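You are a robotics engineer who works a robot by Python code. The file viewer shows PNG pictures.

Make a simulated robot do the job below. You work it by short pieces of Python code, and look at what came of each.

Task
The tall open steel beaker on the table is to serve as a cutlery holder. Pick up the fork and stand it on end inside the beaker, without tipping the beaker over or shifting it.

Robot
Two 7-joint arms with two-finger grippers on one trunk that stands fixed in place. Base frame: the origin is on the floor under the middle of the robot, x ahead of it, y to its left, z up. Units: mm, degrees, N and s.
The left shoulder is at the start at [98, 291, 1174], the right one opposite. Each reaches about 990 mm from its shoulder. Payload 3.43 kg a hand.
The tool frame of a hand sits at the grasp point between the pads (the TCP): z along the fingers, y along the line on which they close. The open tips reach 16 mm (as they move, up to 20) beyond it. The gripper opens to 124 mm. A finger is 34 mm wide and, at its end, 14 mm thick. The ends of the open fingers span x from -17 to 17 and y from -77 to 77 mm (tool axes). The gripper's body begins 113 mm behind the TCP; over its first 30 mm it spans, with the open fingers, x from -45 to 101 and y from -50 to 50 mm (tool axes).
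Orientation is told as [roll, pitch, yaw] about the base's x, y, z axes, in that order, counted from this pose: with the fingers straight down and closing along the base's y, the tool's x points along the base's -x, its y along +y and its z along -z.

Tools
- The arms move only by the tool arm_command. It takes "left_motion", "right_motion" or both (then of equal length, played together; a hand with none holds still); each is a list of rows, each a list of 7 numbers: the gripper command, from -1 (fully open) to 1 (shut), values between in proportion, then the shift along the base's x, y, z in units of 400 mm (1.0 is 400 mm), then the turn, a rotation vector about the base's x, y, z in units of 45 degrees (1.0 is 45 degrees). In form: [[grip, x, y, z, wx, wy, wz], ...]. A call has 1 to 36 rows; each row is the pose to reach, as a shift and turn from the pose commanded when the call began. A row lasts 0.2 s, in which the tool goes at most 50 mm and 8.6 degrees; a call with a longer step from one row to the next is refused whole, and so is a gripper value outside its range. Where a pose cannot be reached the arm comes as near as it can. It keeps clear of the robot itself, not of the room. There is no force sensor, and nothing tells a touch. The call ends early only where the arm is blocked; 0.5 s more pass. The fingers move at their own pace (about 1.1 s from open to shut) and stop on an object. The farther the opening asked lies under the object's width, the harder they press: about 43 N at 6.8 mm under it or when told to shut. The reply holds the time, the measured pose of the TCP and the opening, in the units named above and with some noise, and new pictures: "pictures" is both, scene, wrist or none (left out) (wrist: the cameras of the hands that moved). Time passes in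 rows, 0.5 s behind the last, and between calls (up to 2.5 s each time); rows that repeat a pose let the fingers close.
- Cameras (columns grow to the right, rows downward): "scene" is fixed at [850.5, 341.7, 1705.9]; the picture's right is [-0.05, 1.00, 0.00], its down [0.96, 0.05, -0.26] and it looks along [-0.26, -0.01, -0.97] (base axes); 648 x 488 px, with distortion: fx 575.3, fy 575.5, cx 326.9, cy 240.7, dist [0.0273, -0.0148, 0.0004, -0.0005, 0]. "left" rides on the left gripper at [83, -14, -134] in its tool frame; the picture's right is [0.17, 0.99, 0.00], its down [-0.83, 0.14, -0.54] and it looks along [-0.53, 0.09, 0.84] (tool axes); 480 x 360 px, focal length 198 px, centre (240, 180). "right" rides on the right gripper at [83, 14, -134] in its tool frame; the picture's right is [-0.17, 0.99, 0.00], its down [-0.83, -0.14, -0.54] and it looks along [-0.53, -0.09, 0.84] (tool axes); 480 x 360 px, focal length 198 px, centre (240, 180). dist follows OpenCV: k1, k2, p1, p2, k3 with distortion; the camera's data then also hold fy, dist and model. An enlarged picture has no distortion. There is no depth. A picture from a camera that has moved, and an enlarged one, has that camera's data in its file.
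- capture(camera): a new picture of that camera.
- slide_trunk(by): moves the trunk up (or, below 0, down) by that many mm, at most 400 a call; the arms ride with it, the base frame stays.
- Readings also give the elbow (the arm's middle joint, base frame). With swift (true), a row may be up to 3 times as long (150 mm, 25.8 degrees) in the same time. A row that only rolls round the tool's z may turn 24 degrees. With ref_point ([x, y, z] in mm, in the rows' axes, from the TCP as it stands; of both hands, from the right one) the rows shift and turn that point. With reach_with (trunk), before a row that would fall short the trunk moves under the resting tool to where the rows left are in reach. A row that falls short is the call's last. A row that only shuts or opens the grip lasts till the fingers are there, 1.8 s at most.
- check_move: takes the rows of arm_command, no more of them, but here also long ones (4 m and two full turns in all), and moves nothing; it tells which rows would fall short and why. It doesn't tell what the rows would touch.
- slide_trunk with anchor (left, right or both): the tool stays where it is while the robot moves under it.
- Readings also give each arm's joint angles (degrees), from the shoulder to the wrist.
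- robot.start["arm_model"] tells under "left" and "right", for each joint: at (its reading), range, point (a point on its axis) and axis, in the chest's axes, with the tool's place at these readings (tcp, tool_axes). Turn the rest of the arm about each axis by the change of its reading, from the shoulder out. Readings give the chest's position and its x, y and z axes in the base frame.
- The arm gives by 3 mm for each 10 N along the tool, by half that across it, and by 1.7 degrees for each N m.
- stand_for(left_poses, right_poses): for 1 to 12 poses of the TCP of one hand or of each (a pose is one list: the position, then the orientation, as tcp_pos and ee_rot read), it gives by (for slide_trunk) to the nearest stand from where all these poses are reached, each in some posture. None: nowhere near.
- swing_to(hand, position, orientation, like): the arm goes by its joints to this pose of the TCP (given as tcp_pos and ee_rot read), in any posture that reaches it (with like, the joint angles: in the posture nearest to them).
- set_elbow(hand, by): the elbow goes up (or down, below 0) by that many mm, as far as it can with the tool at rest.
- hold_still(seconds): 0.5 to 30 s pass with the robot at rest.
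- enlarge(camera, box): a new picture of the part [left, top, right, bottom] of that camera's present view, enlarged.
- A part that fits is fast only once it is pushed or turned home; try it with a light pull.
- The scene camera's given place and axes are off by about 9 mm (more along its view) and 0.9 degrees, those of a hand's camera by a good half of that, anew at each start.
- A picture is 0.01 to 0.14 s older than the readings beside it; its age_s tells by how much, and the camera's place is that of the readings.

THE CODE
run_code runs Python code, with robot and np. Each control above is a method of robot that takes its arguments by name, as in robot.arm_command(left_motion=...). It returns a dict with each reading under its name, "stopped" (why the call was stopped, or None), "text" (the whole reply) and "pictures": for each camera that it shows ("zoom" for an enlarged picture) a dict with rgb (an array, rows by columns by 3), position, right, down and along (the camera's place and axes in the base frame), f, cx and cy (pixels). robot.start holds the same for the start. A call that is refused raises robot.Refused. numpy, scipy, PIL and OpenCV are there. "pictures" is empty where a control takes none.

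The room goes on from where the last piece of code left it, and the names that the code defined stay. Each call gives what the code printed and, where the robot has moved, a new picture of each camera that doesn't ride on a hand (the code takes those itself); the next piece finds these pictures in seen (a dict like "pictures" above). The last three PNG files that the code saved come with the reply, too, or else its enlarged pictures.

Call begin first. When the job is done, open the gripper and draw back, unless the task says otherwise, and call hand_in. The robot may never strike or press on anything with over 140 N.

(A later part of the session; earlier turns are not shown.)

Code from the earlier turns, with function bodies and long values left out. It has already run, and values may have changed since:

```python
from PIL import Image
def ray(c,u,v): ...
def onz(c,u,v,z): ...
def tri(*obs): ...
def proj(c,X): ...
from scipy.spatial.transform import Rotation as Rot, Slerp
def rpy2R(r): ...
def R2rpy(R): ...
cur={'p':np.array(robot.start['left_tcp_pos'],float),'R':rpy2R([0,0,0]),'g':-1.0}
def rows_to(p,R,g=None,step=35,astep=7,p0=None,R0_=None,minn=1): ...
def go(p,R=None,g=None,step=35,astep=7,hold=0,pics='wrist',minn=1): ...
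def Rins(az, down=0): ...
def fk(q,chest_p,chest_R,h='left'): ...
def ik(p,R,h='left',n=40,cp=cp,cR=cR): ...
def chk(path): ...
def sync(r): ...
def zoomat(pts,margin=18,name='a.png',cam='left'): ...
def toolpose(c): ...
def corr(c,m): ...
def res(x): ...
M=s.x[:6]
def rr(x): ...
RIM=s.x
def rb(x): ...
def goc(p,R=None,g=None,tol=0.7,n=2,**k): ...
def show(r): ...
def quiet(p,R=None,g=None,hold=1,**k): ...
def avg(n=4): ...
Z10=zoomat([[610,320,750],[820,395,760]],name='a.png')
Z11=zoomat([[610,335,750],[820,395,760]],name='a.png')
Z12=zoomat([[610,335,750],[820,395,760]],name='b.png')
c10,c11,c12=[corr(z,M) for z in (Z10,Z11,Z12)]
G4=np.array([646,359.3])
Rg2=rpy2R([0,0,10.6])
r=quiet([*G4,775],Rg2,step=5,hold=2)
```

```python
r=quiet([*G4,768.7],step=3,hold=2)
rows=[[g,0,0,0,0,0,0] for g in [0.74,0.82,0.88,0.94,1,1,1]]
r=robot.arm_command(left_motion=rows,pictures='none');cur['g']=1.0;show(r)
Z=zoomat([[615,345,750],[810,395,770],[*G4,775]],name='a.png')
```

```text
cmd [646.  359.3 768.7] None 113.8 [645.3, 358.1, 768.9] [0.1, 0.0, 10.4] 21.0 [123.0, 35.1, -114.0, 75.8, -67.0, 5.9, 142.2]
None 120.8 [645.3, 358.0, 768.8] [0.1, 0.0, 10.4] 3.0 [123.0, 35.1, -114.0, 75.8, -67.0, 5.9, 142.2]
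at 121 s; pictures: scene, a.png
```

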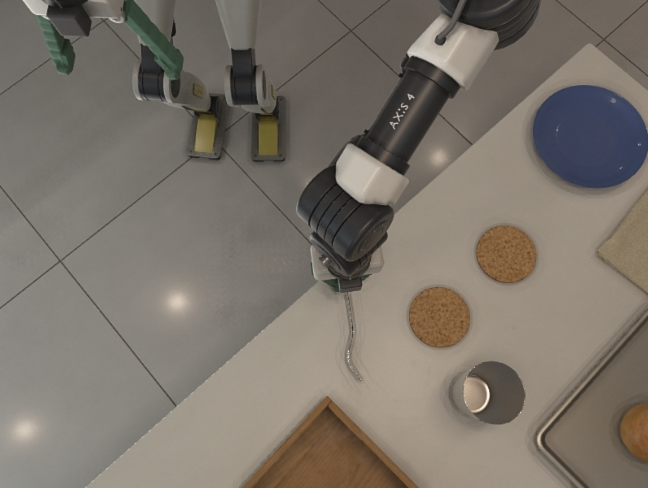

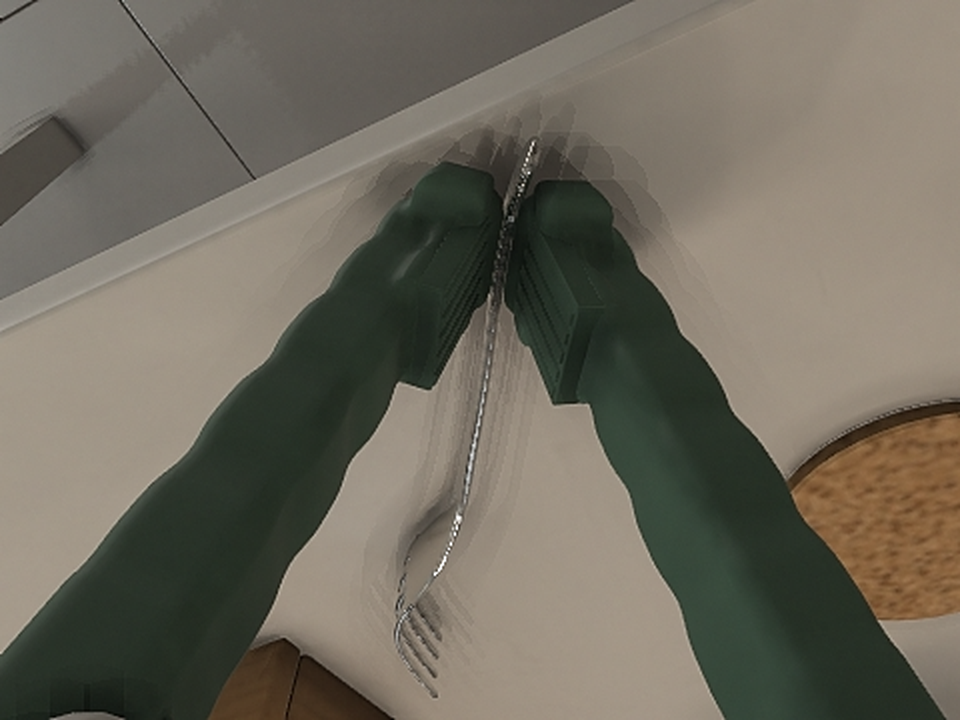

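```python
def fixzoom(box,name):
    r=robot.enlarge(camera='left',box=box);z=r['pictures']['zoom']
    Image.fromarray(z['rgb']).resize((z['rgb'].shape[1]*2,z['rgb'].shape[0]*2),Image.LANCZOS).save(name);return z
BOX=[150,150,310,270]
H0=fixzoom(BOX,'a.png')
r=quiet([*G4,781],step=3,hold=2)
H1=fixzoom(BOX,'b.png')
r=robot.hold_still(seconds=3);show(r)
H2=fixzoom(BOX,'c.png')
```

```text
cmd [646.  359.3 781. ] None 122.3 [643.9, 359.5, 780.6] [0.1, 0.0, 10.4] 3.0 [124.1, 35.6, -113.5, 76.6, -68.2, 6.2, 142.3]
None 125.3 [643.9, 359.5, 780.4] [0.1, 0.0, 10.4] 3.0 [124.1, 35.6, -113.5, 76.7, -68.2, 6.2, 142.3]
at 125 s; pictures: scene, a.png, b.png, c.png
```

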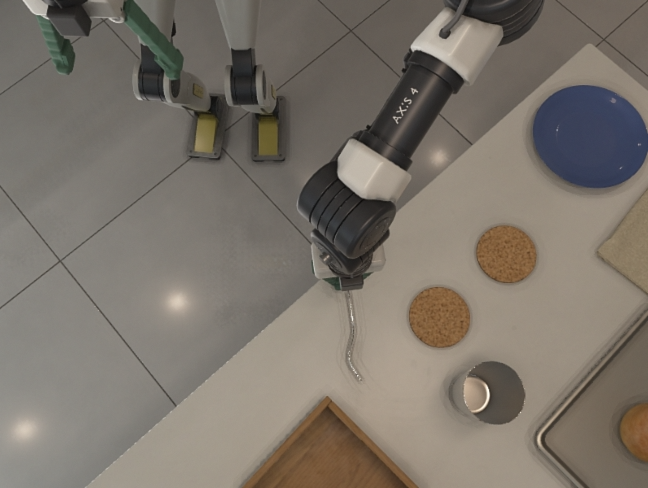

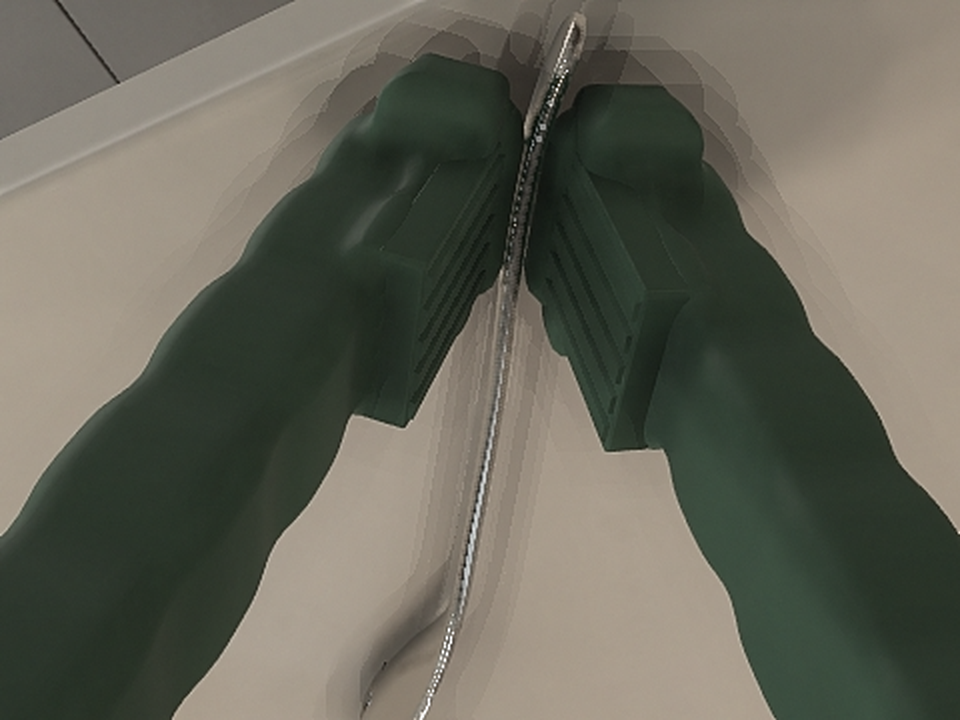

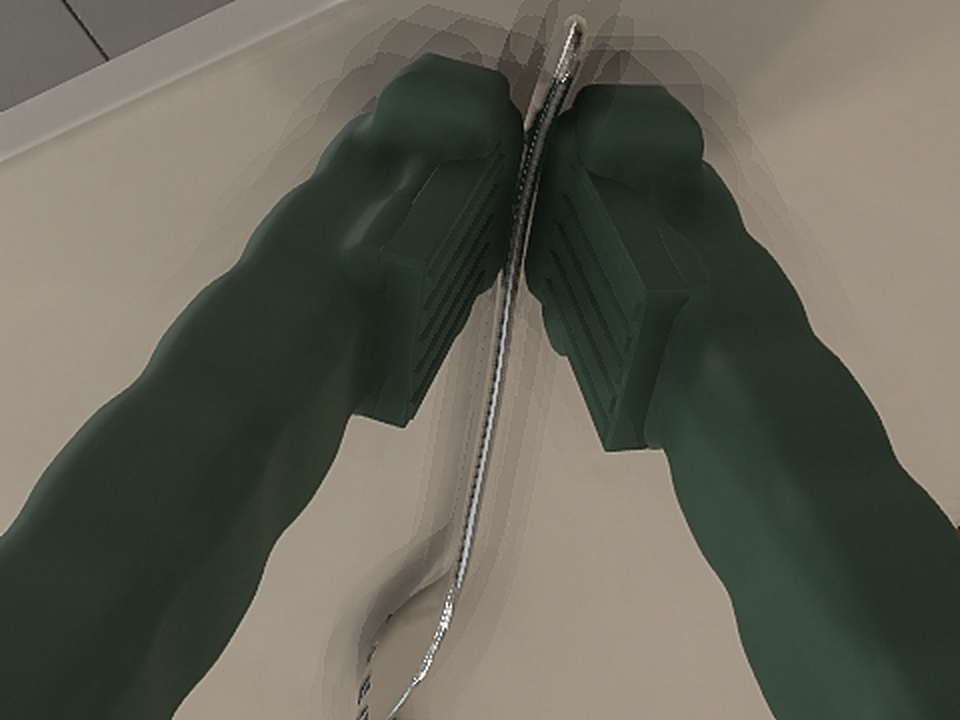

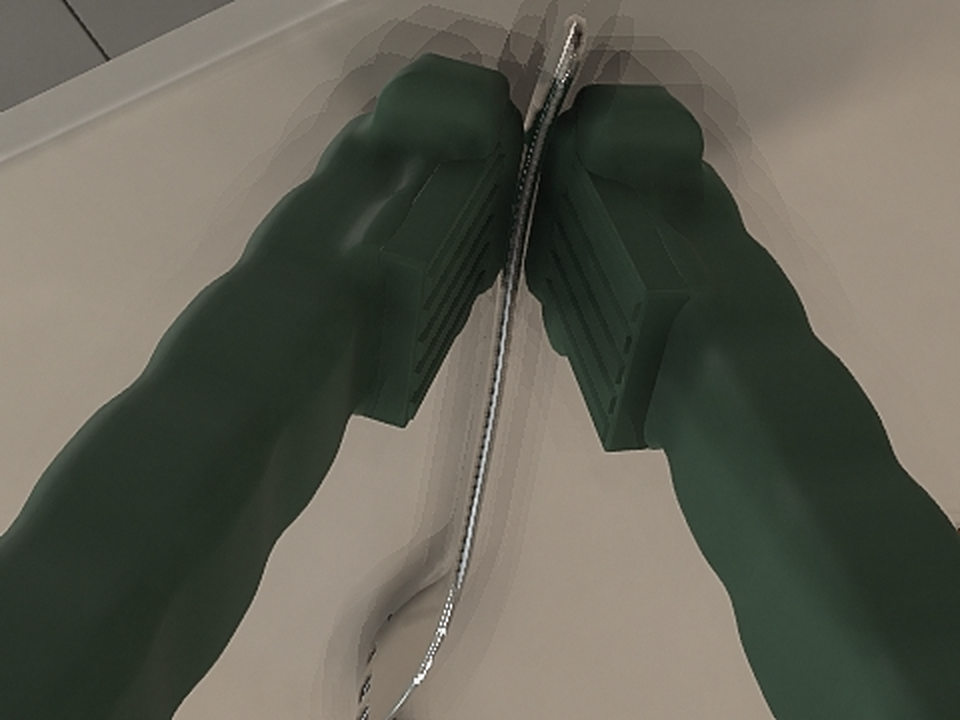

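```python
a4=np.array([np.cos(np.radians(10.6)),np.sin(np.radians(10.6)),0])
def arc(phi,L=160):
    f=np.radians(phi);return np.array([*G4,769])+a4*L*(1-np.cos(f))+np.array([0,0,L*np.sin(f)])
BOX=[130,140,330,340]
r=quiet(arc(12),step=5,hold=1);H3=fixzoom(BOX,'a.png')
r=quiet(arc(24),step=6,hold=1);H4=fixzoom(BOX,'b.png')
Zr=zoomat([[615,335,755],[815,385,755],[660,360,850]],name='c.png',cam='right',margin=8)
```

```text
cmd [649.4 359.9 802.3] None 126.6 [648.6, 359.8, 801.2] [0.0, 0.0, 10.4] 3.0 [127.2, 35.6, -114.6, 77.5, -69.2, 8.2, 142.9]
cmd [659.6 361.8 834.1] None 128.4 [659.6, 361.0, 834.1] [0.0, 0.0, 10.4] 3.0 [129.9, 35.1, -113.5, 75.9, -72.5, 10.2, 141.5]
at 128 s; pictures: scene, a.png, b.png, c.png
```

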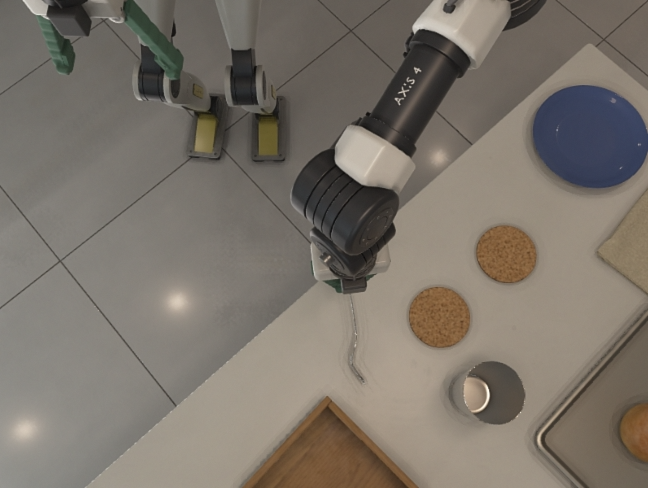

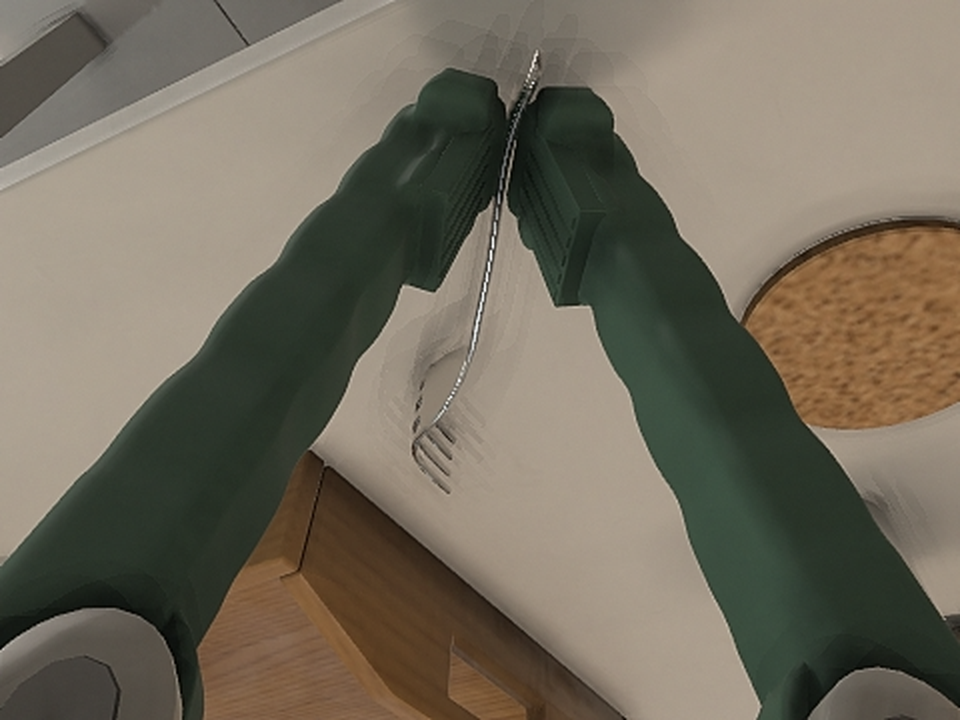

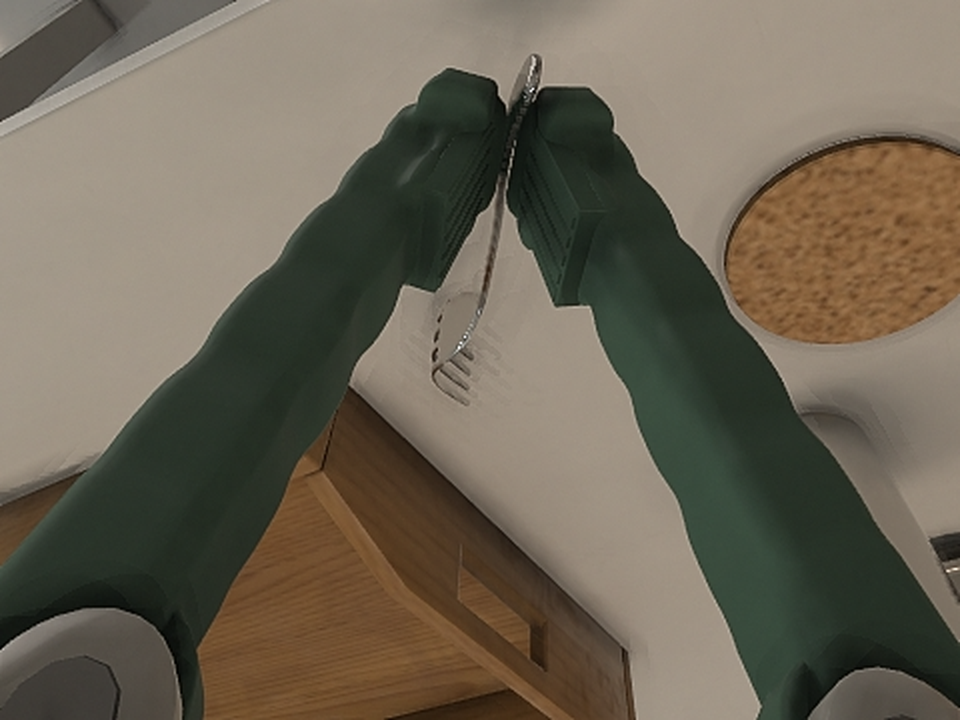

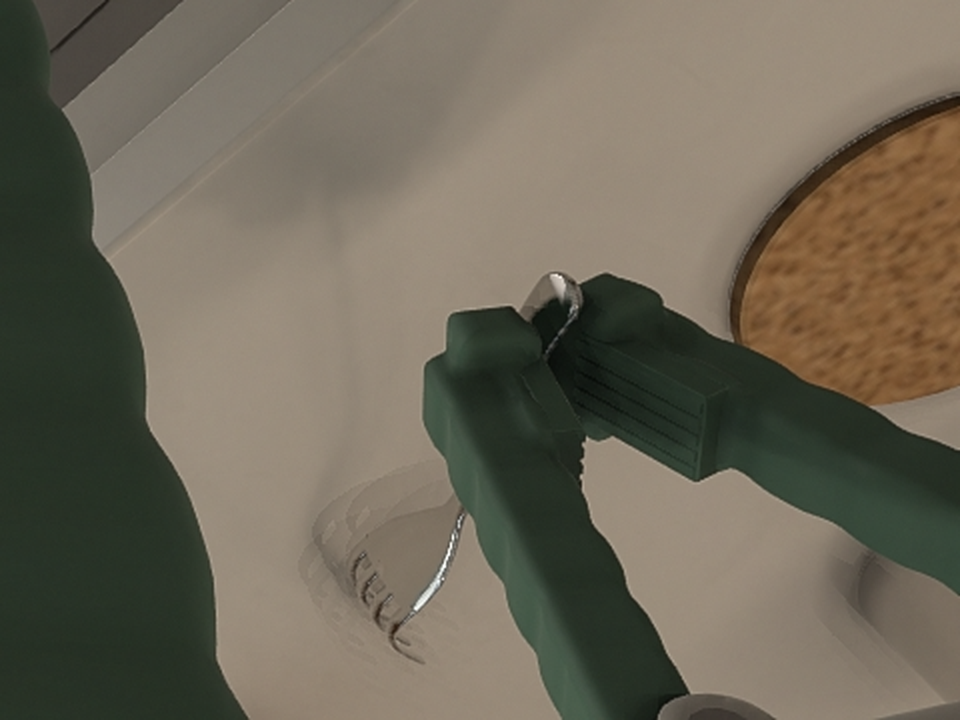

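```python
def arcmove(p0,p1,L=168,d=2.5,hold=1):
    n=int(np.ceil(abs(p1-p0)/d));rows=[]
    for ph in np.linspace(p0,p1,n+1)[1:]:
        rows.append([1.0,*map(float,(arc(ph,L)-cur['p'])/400),0,0,0])
    rows+=[rows[-1]]*hold
    r=robot.arm_command(left_motion=rows,pictures='none');cur['p']=arc(p1,L);show(r);return r
BOX=[170,130,310,270]
r=arcmove(24,45,L=164);H5=fixzoom(BOX,'a.png')
Zr=zoomat([[690,350,750],[815,385,755],[690,360,900]],name='b.png',cam='right',margin=12)
```

```text
None 130.7 [692.7, 367.4, 886.3] [0.1, 0.0, 10.4] 3.0 [133.5, 30.9, -113.5, 65.8, -77.3, 15.7, 135.1]
at 131 s; pictures: scene, a.png, b.png
```

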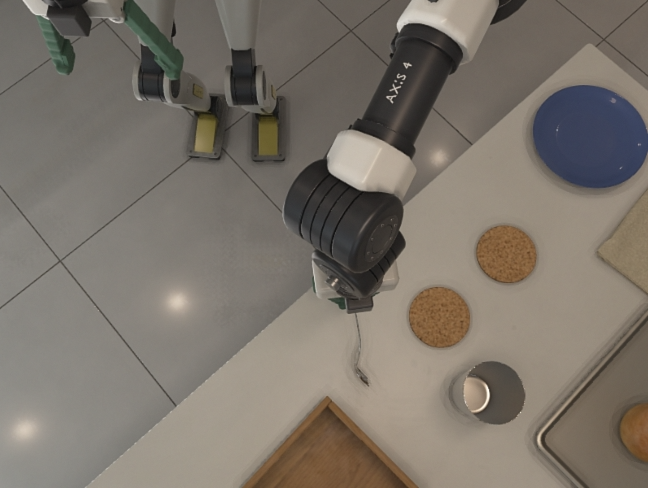

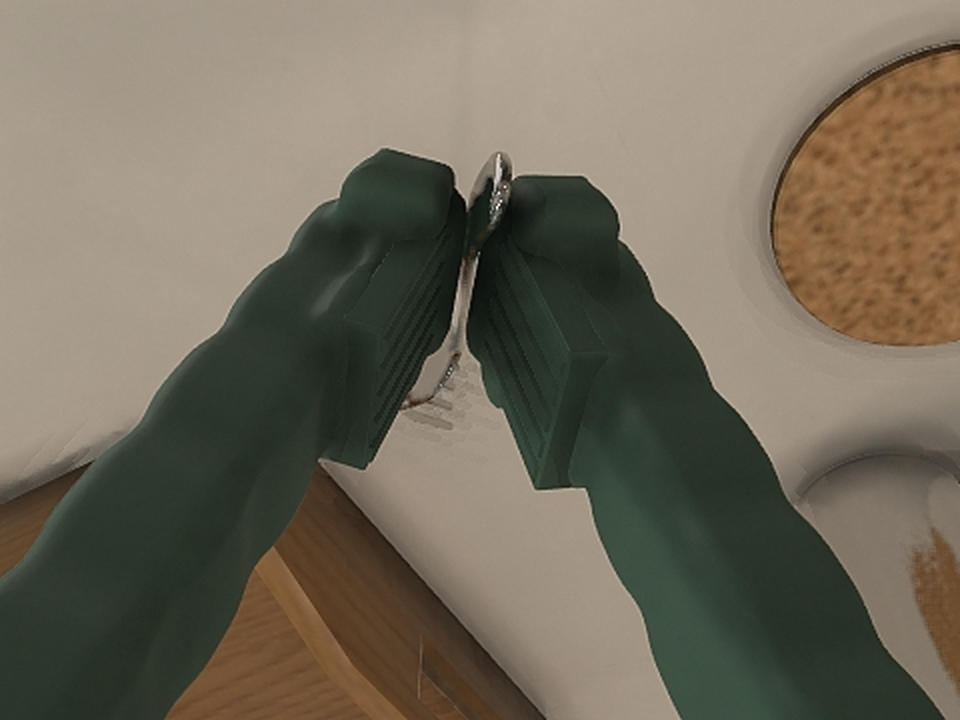

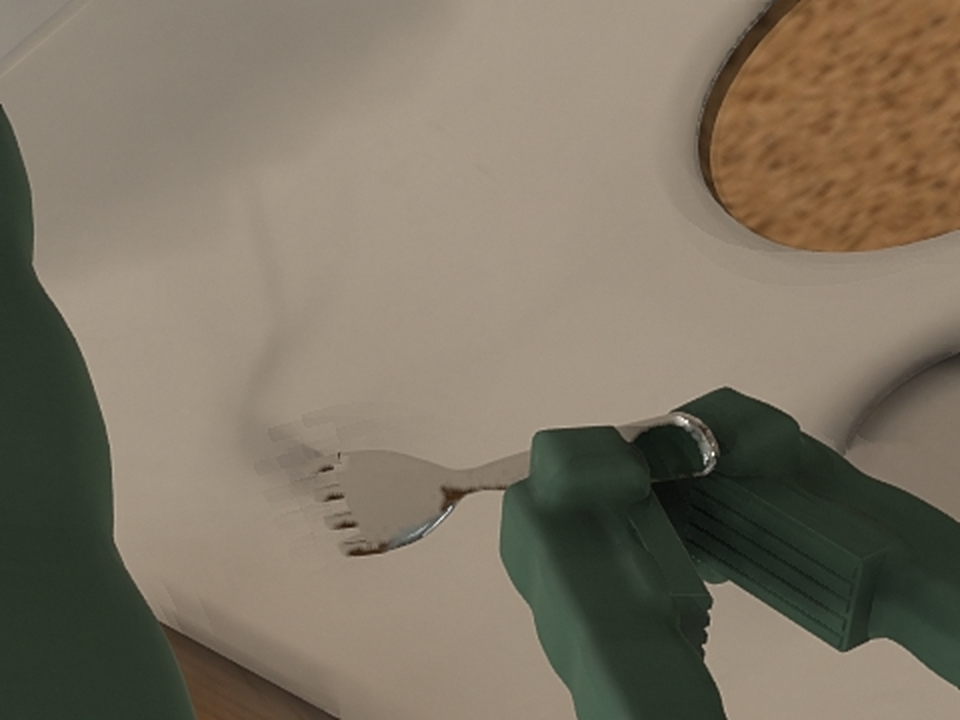

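```python
PT=np.array([8,0,12.5])
piv=np.array(r['left_tcp_pos'])+rpy2R(r['left_ee_rot'])@PT;print(piv)
c5=corr(H5,M)
print('lowest tine',onz(c5,472/2,378/2,751),np.linalg.norm(onz(c5,472/2,378/2,751)-piv))
def tcp_for(pv,R): return np.array(pv,float)-R@PT
def Rh(pitch,yaw=10.6,lean=0):
    a=np.array([np.cos(np.radians(yaw)),np.sin(np.radians(yaw)),0])
    return Rot.from_rotvec(a*np.radians(lean)).as_matrix()@rpy2R([0,pitch,yaw])
for pit in (-25,-35,-45):
    print(pit,chk([(tcp_for([780,390,925],Rh(-15)),Rh(-15)),(tcp_for([780,420,1085],Rh(pit)),Rh(pit)),(tcp_for([819,565,1085],Rh(pit)),Rh(pit)),(tcp_for([819,565,935],Rh(pit)),Rh(pit)),(tcp_for([826,525,915],Rh(pit,lean=18)),Rh(pit,lean=18))]))
```

```text
[684.8 366.  873.8]
lowest tine [806.5 407.5 751. ] 177.7869441862228
-25 every row is in reach
-35 every row is in reach
-45 every row is in reach
at 131 s; pictures: scene
```

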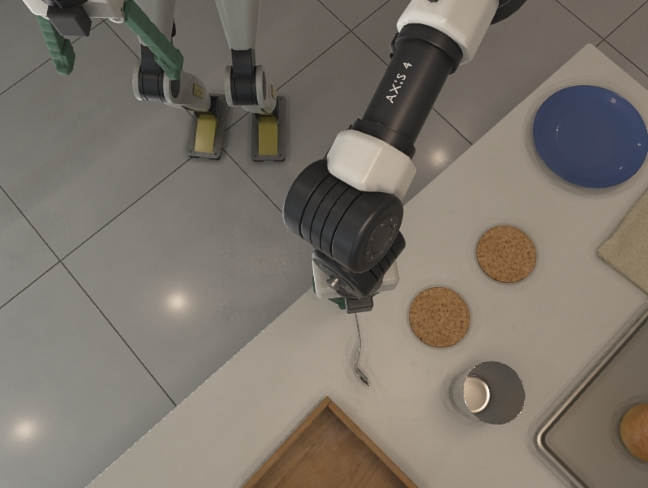

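```python
def play(poses,g=1.0,hold=1):
    rows=[[g,*map(float,(np.array(p)-cur['p'])/400),*map(float,Rot.from_matrix(R@cur['R'].T).as_rotvec(degrees=True)/45)] for p,R in poses]
    rows+=[rows[-1]]*hold
    r=robot.arm_command(left_motion=rows,pictures='none');cur['p']=np.array(poses[-1][0],float);cur['R']=poses[-1][1];cur['g']=g
    print('cmd',cur['p'],end=' ');show(r)
    if r['stopped'] or 'reach' in r['text']:print(r['text'])
    return r
def smooth(pv1,R1,n,g=1.0,hold=1):
    pv0=cur['p']+cur['R']@PT;R0_=cur['R'];rv=Rot.from_matrix(R1@R0_.T).as_rotvec();poses=[]
    for i in range(1,n+1):
        s=0.5-0.5*np.cos(np.pi*i/n);R=Rot.from_rotvec(rv*s).as_matrix()@R0_
        poses.append((tcp_for(pv0+(np.array(pv1)-pv0)*s,R),R))
    return play(poses,g,hold)
pv0=cur['p']+cur['R']@PT;base=pv0+a4*127;base[2]=751;L=np.linalg.norm(pv0-base);ph0=np.degrees(np.arctan2(pv0[2]-751,127));print(L,ph0)
poses=[]
for s in np.linspace(0,1,15)[1:]:
    ph=np.radians(ph0+(74-ph0)*s);R=Rh(-10*s)
    poses.append((tcp_for(base-a4*(L-2*s)*np.cos(ph)+[0,0,(L-2*s)*np.sin(ph)],R),R))
r=play(poses)
BOX=[170,100,310,260]
H6=fixzoom(BOX,'a.png')
Zr=zoomat([[760,380,740],[815,410,750],[760,380,960]],name='b.png',cam='right',margin=12)
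```

```text
175.73522877687483 43.723966292845965
cmd [768.7 382.3 931.7] None 133.9 [768.0, 381.5, 930.8] [-0.2, -10.0, 10.3] 3.0 [135.6, 27.3, -113.4, 55.0, -73.9, 13.2, 129.4]
at 134 s; pictures: scene, a.png, b.png
```

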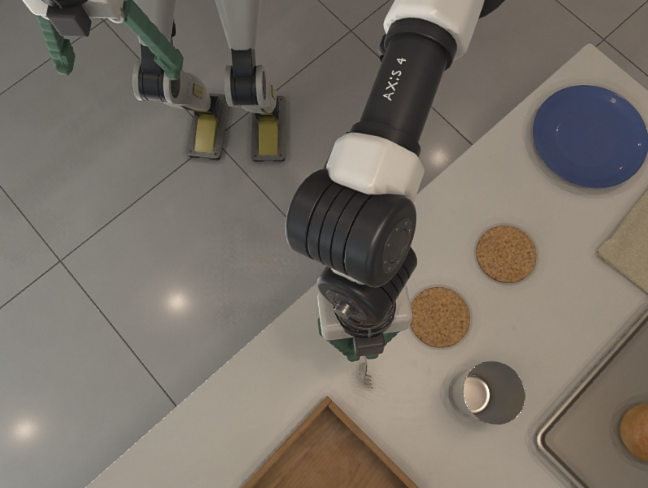

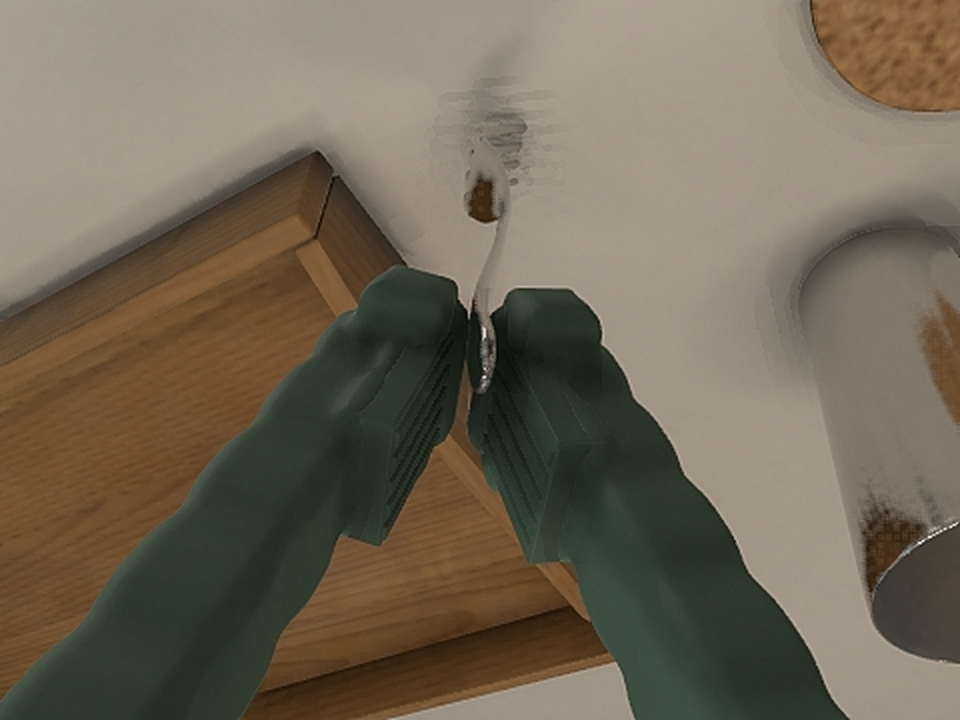

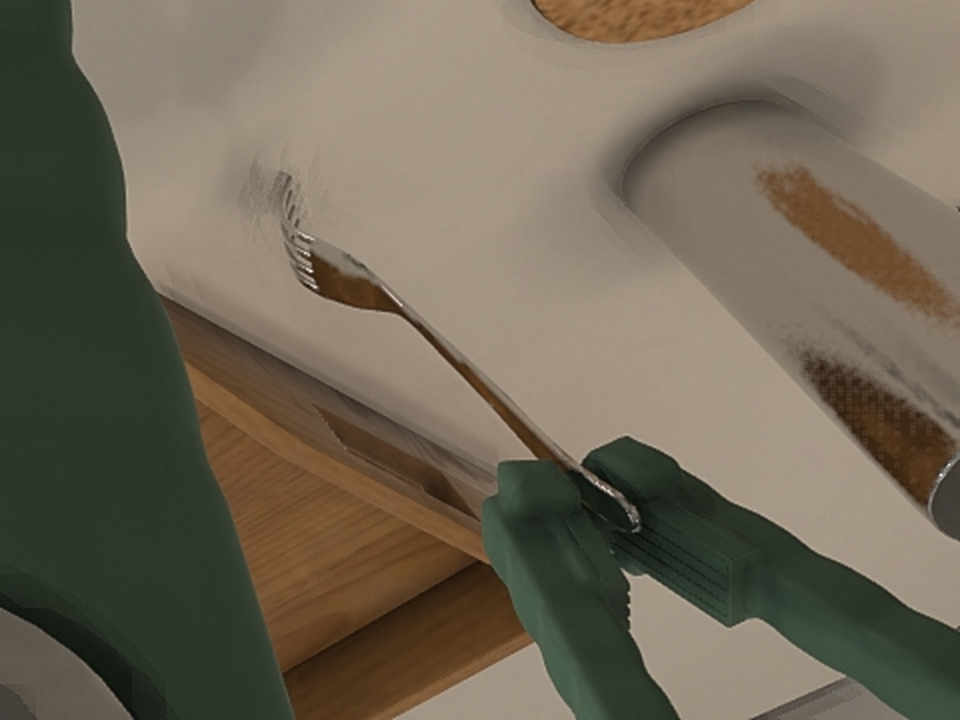

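```python
r=smooth([790,388,945],Rh(-15),16,hold=2)
BOX=[170,70,310,260]
H7=fixzoom(BOX,'a.png')
r=robot.hold_still(seconds=3);show(r)
H8=fixzoom(BOX,'b.png')
Zr=zoomat([[770,380,750],[815,410,750],[780,385,980]],name='c.png',cam='right',margin=12)
```

```text
cmd [794.4 388.8 959.1] None 137.5 [793.8, 388.5, 957.5] [-0.1, -15.2, 10.3] 3.0 [137.1, 27.2, -112.7, 53.7, -71.9, 10.5, 128.5]
None 140.5 [793.7, 388.6, 957.5] [-0.1, -15.2, 10.3] 3.0 [137.1, 27.3, -112.7, 53.8, -71.9, 10.5, 128.5]
at 141 s; pictures: scene, a.png, b.png, c.png
```

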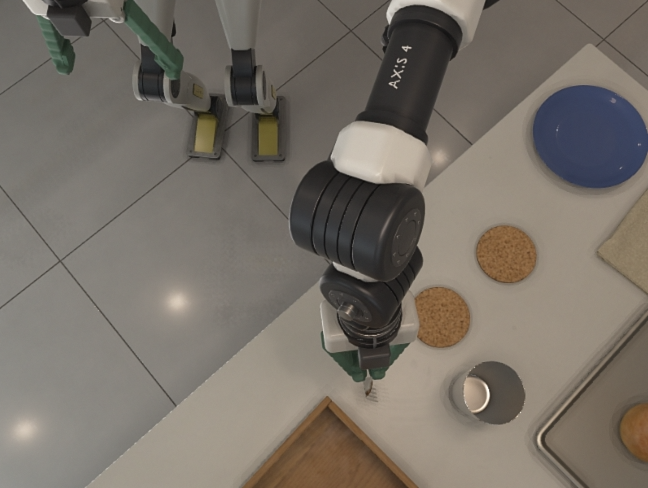

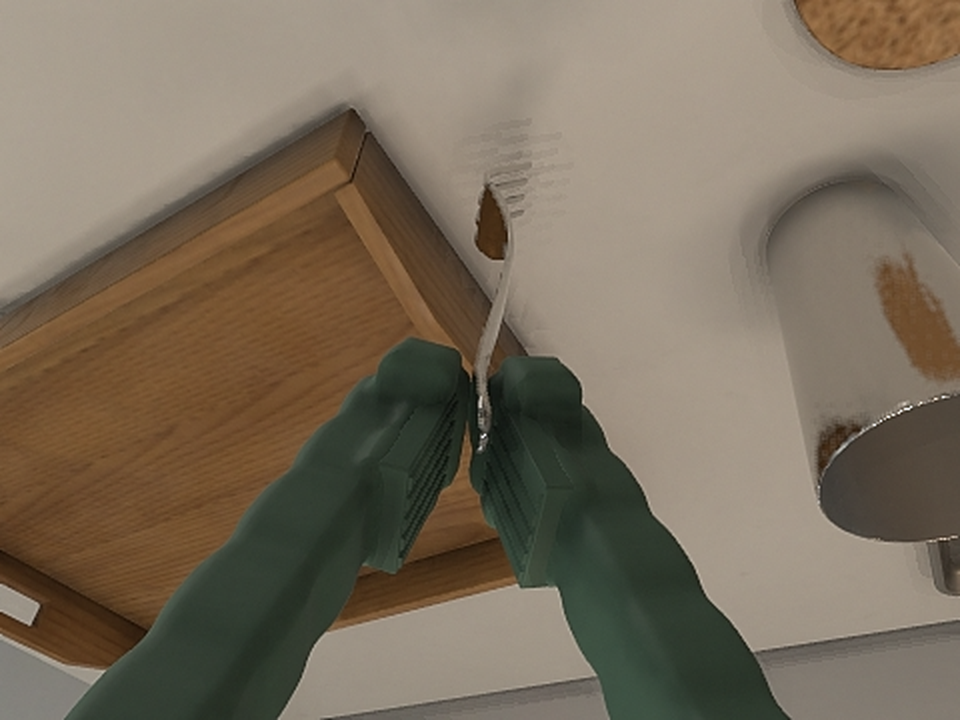

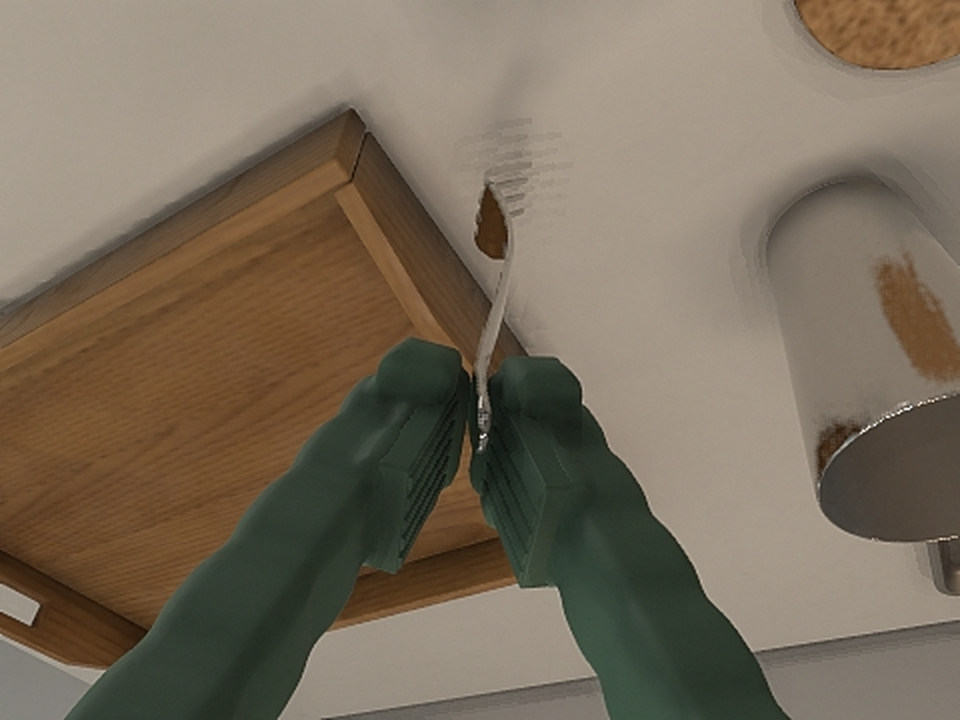

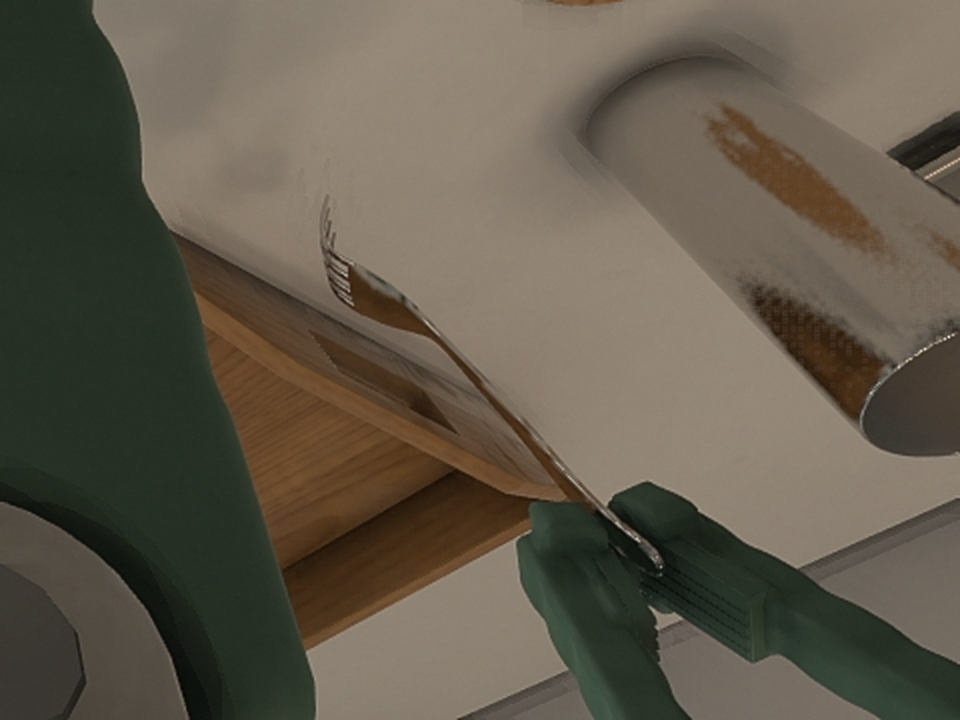

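```python
def tip_from(z,u,v,Lf=177):
    c=corr(z,M);p,Rt=toolpose(z);pv=p+Rt@PT;o,d=ray(c,u/2-.25,v/2-.25)
    b=d@(o-pv);t=-b+np.sqrt(b*b-(np.sum((o-pv)**2)-Lf**2));X=o+d*t
    print('tip',X,'rel. pivot',X-pv,'tool',Rt.T@(X-p));return X
tip_from(H8,526,188)
r=smooth([775,430,1090],Rh(-28),20,hold=3)
BOX=[170,40,310,230]
H9=fixzoom(BOX,'a.png')
r2=robot.enlarge(camera='scene',box=[370,340,550,475]);Sz=r2['pictures']['zoom'];Image.fromarray(Sz['rgb']).save('b.png')
```

```text
tip [832.6 415.3 773.2] rel. pivot [  43.3   28.3 -169.3] tool [  6.5  19.9 188.4]
cmd [ 776.2  430.2 1104.8] None 145.2 [774.9, 428.9, 1105.1] [0.2, -28.1, 10.1] 3.0 [150.7, 39.6, -108.4, 72.6, -75.3, 1.5, 132.7]
at 145 s; pictures: scene, a.png, b.png
```

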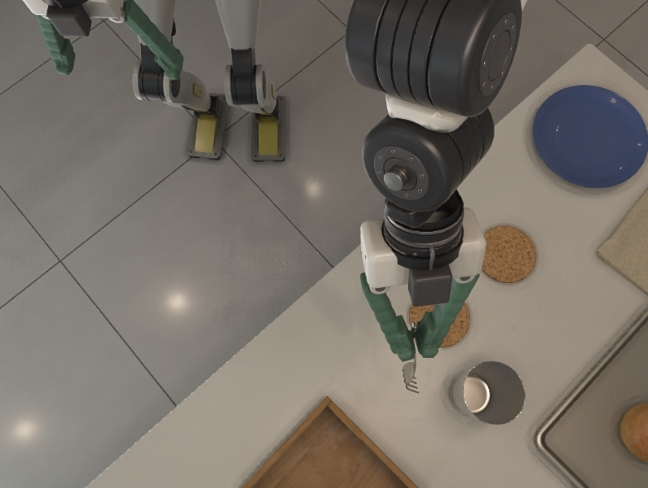

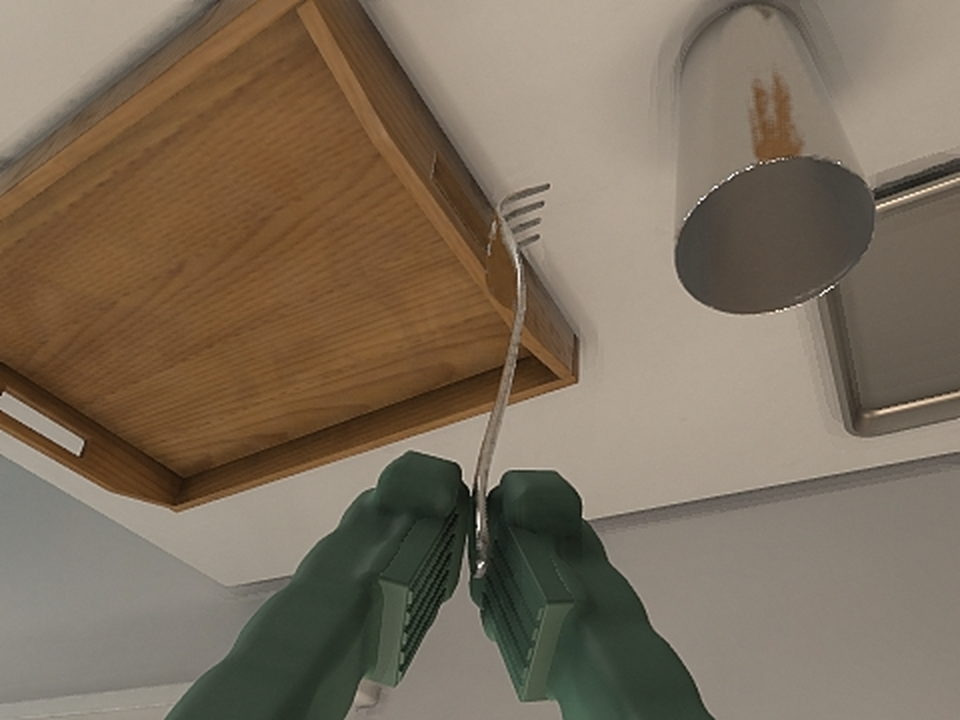

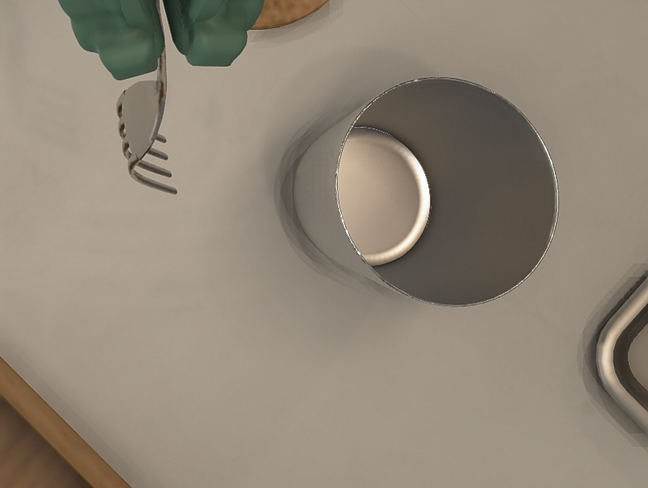

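```python
X=tip_from(H9,543,212)
rs=np.mean([onz(Sz,u,v,892.4) for u,v in [(337,188),(558,197),(440,77),(455,305)]],0);off=np.r_[RIM[:2],892.4]-rs;print('scene offset',off)
Sc=dict(Sz);Sc['position']=Sz['position']+off
print(tri((corr(H9,M),543/2,212/2),(Sc,170,166)))
print(tri((corr(H9,M),549/2,186/2),(Sc,165,140)),tri((corr(H9,M),540/2,238/2),(Sc,176,192)))
print('rim from hand',np.mean([onz(corr(H9,M),u/2,v/2,892.4) for u,v in [(676,255),(874,215),(800,156),(755,314)]],0))
```

```text
tip [819.6 457.1 921.8] rel. pivot [  46.8   28.7 -168.3] tool [ 42.4  19.6 185. ]
scene offset [-17.2  -3.9   0. ]
(array([815.7, 455.5, 927.6]), [0.3, 0.3])
(array([806.5, 454. , 924.9]), [0.4, 0.4]) (array([824.7, 457.7, 930.7]), [0.7, 0.7])
rim from hand [816.8 564.1 892.4]
at 145 s; pictures: none, as the robot has not moved
```

```python
p6,R6=toolpose(H6);t6=onz(corr(H6,M),525/2-.25,128/2-.25,750.7);print('length from table touch',np.linalg.norm(t6-(p6+R6@PT)))
Rf=Rh(-17,lean=12)
print(chk([(tcp_for([785,430,1090],Rf),Rf),(tcp_for([812,525,1085],Rf),Rf),(tcp_for([812,525,915],Rf),Rf)]))
```

```text
length from table touch 171.38027814852396
left hand would fall short: row 2 (row 2: joint 3 at its end (1 is at the shoulder); short by 21.0 mm and 0.0 degrees; another posture of the arm reaches the last pose; with reach_with the robot looks for a place from which the rows are in reach)
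at 145 s; pictures: scene
```

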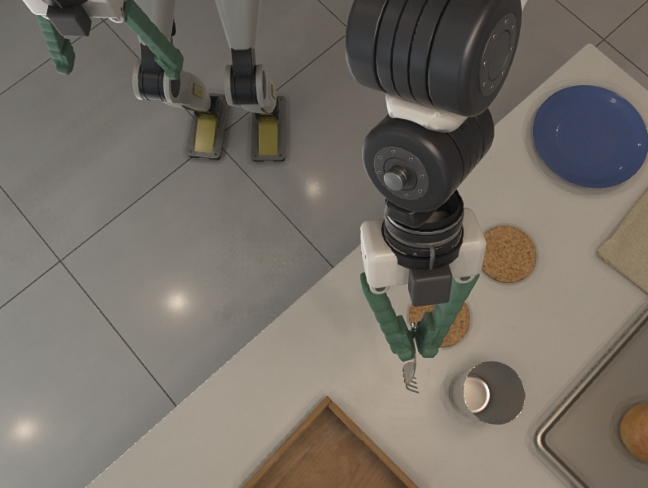

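```python
ft=np.array([42.4,19.6,185.])-PT;ft*=172/np.linalg.norm(ft)
C=np.array([818.2,565.0,0])
def plan(yaw,pit,lean,zt,dy):
    R=Rh(pit,yaw,lean);yv=np.array([-np.sin(np.radians(yaw)),np.cos(np.radians(yaw)),0])
    tip=C+yv*dy+[0,0,zt];return tip-R@ft,R
for yaw,pit,lean in [(10.6,-20,12),(10.6,-14,0),(-15,-15,12),(-30,-14,12),(-50,-14,12)]:
    pv,R=plan(yaw,pit,lean,920,12);pv2,_=plan(yaw,pit,lean,753,17)
    print(yaw,pit,lean,pv,pv2,chk([(tcp_for([775,450,1090],R),R),(tcp_for(pv,R),R),(tcp_for(pv2,R),R)])[:150])
```

```text
10.6 -20 12 [ 800.4  519.2 1081.3] [799.5 524.1 914.3] every row is in reach
10.6 -14 0 [ 811.5  556.6 1090.7] [810.6 561.5 923.7] left hand would fall short: row 2, 3 (row 2: joint 3 at its end (1 is at the shoulder); short by 67.0 mm and 0.0 degrees; another posture of the arm r
-15 -15 12 [ 796.6  527.2 1082.9] [797.9 532.  915.9] every row is in reach
-30 -14 12 [ 790.1  532.6 1083.1] [792.6 536.9 916.1] every row is in reach
-50 -14 12 [ 780.7  544.1 1083.1] [784.5 547.4 916.1] every row is in reach
at 145 s; pictures: scene
```

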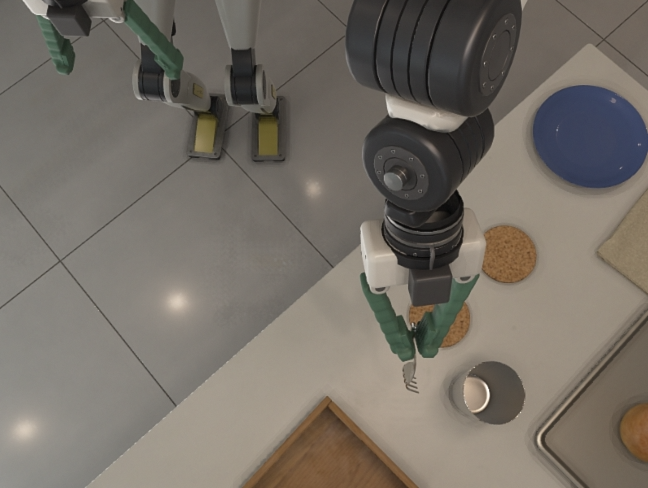

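```python
YAW=-50;pvA,Rf=plan(YAW,-14,12,920,10)
r=smooth([760,470,1092],Rf,24,hold=3)
H10=fixzoom([170,40,330,230],'a.png')
r2=robot.enlarge(camera='scene',box=[380,320,560,455]);Sz2=r2['pictures']['zoom'];Image.fromarray(Sz2['rgb']).resize((1296,976),Image.LANCZOS).save('b.png')
p,Rt=toolpose(H10);Xe=p+Rt@(PT+ft);print(Xe,proj(corr(H10,M),Xe)*2)
```

```text
cmd [ 760.8  464.5 1105.8] None 150.7 [761.4, 463.7, 1103.8] [12.1, -13.8, -53.4] 3.0 [155.0, 35.4, -122.1, 56.2, -75.0, 26.0, 59.6]
[805.6 497.6 928.9] [503.6 216.1]
at 151 s; pictures: scene, a.png, b.png
```

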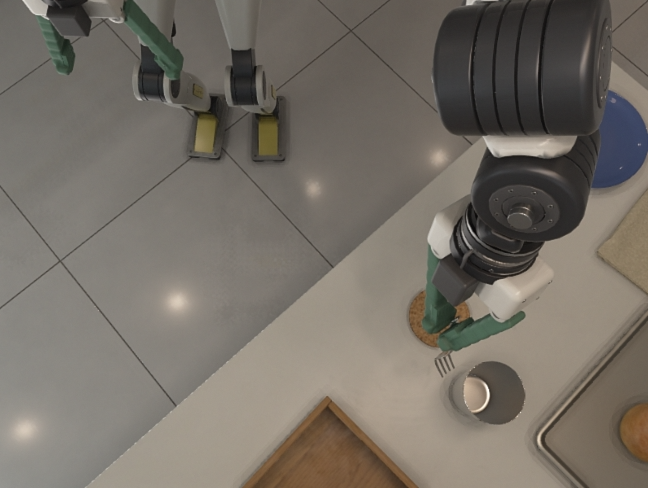

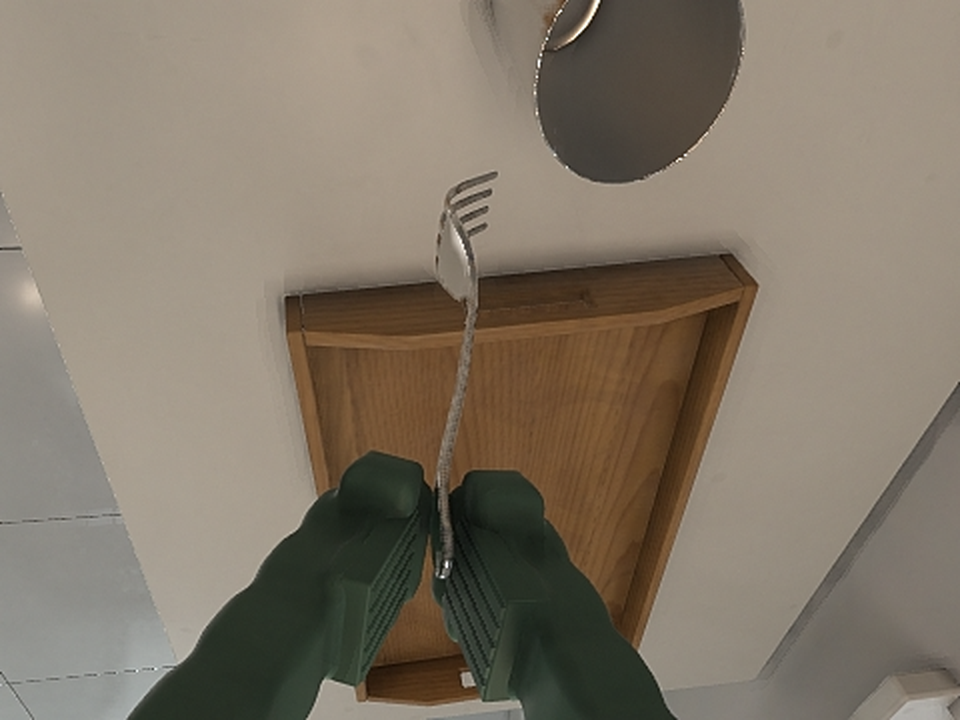

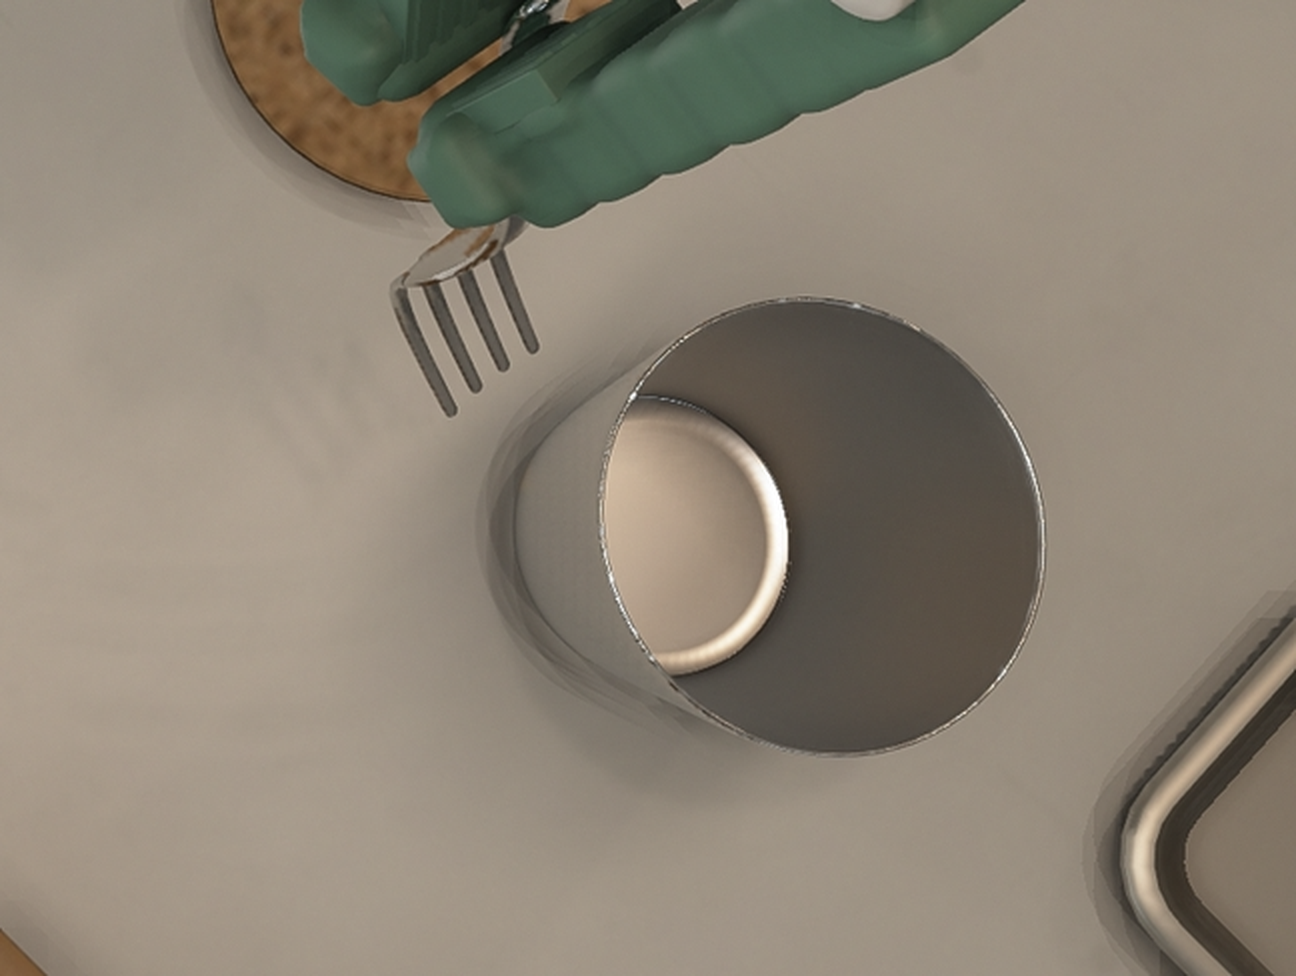

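```python
def scn(z):
    d=dict(z);d['position']=z['position']+off;return d
X1=tip_from(H10,490,201,171.5)
X2=tri((corr(H10,M),490/2-.25,201/2-.25),(scn(Sz2),491/2-.25,379/2-.25));print(X2)
p,Rt=toolpose(H10);Xm=(X1+X2[0])/2;ft=Rt.T@(Xm-p)-PT;print(ft,np.linalg.norm(ft))
pvA,_=plan(YAW,-14,12,915,8);print(pvA)
r=smooth(pvA,Rf,12,hold=3)
H11=fixzoom([160,30,320,220],'a.png')
r2=robot.enlarge(camera='scene',box=[400,320,580,455]);Sz3=r2['pictures']['zoom'];Image.fromarray(Sz3['rgb']).resize((1296,976),Image.LANCZOS).save('b.png')
p,Rt=toolpose(H11);Xe=p+Rt@(PT+ft);print(Xe,proj(corr(H11,M),Xe)*2,proj(scn(Sz3),Xe)*2)
```

```text
tip [797.7 497.3 927.3] rel. pivot [  38.6   27.4 -164.8] tool [ 46.2  12.5 179.2]
(array([797. , 496.5, 927.6]), [1.0, 1.0])
[ 38.   12.  166.5] 171.24490630263426
[ 786.   542.4 1079.6]
cmd [ 786.8  536.9 1093.3] None 153.8 [786.8, 534.8, 1092.3] [12.5, -13.8, -53.4] 3.0 [149.6, 28.9, -135.3, 33.3, -70.8, 41.2, 46.7]
[824.4 569.6 913.6] [525.8 238.6] [735.8 558.1]
at 154 s; pictures: scene, a.png, b.png
```

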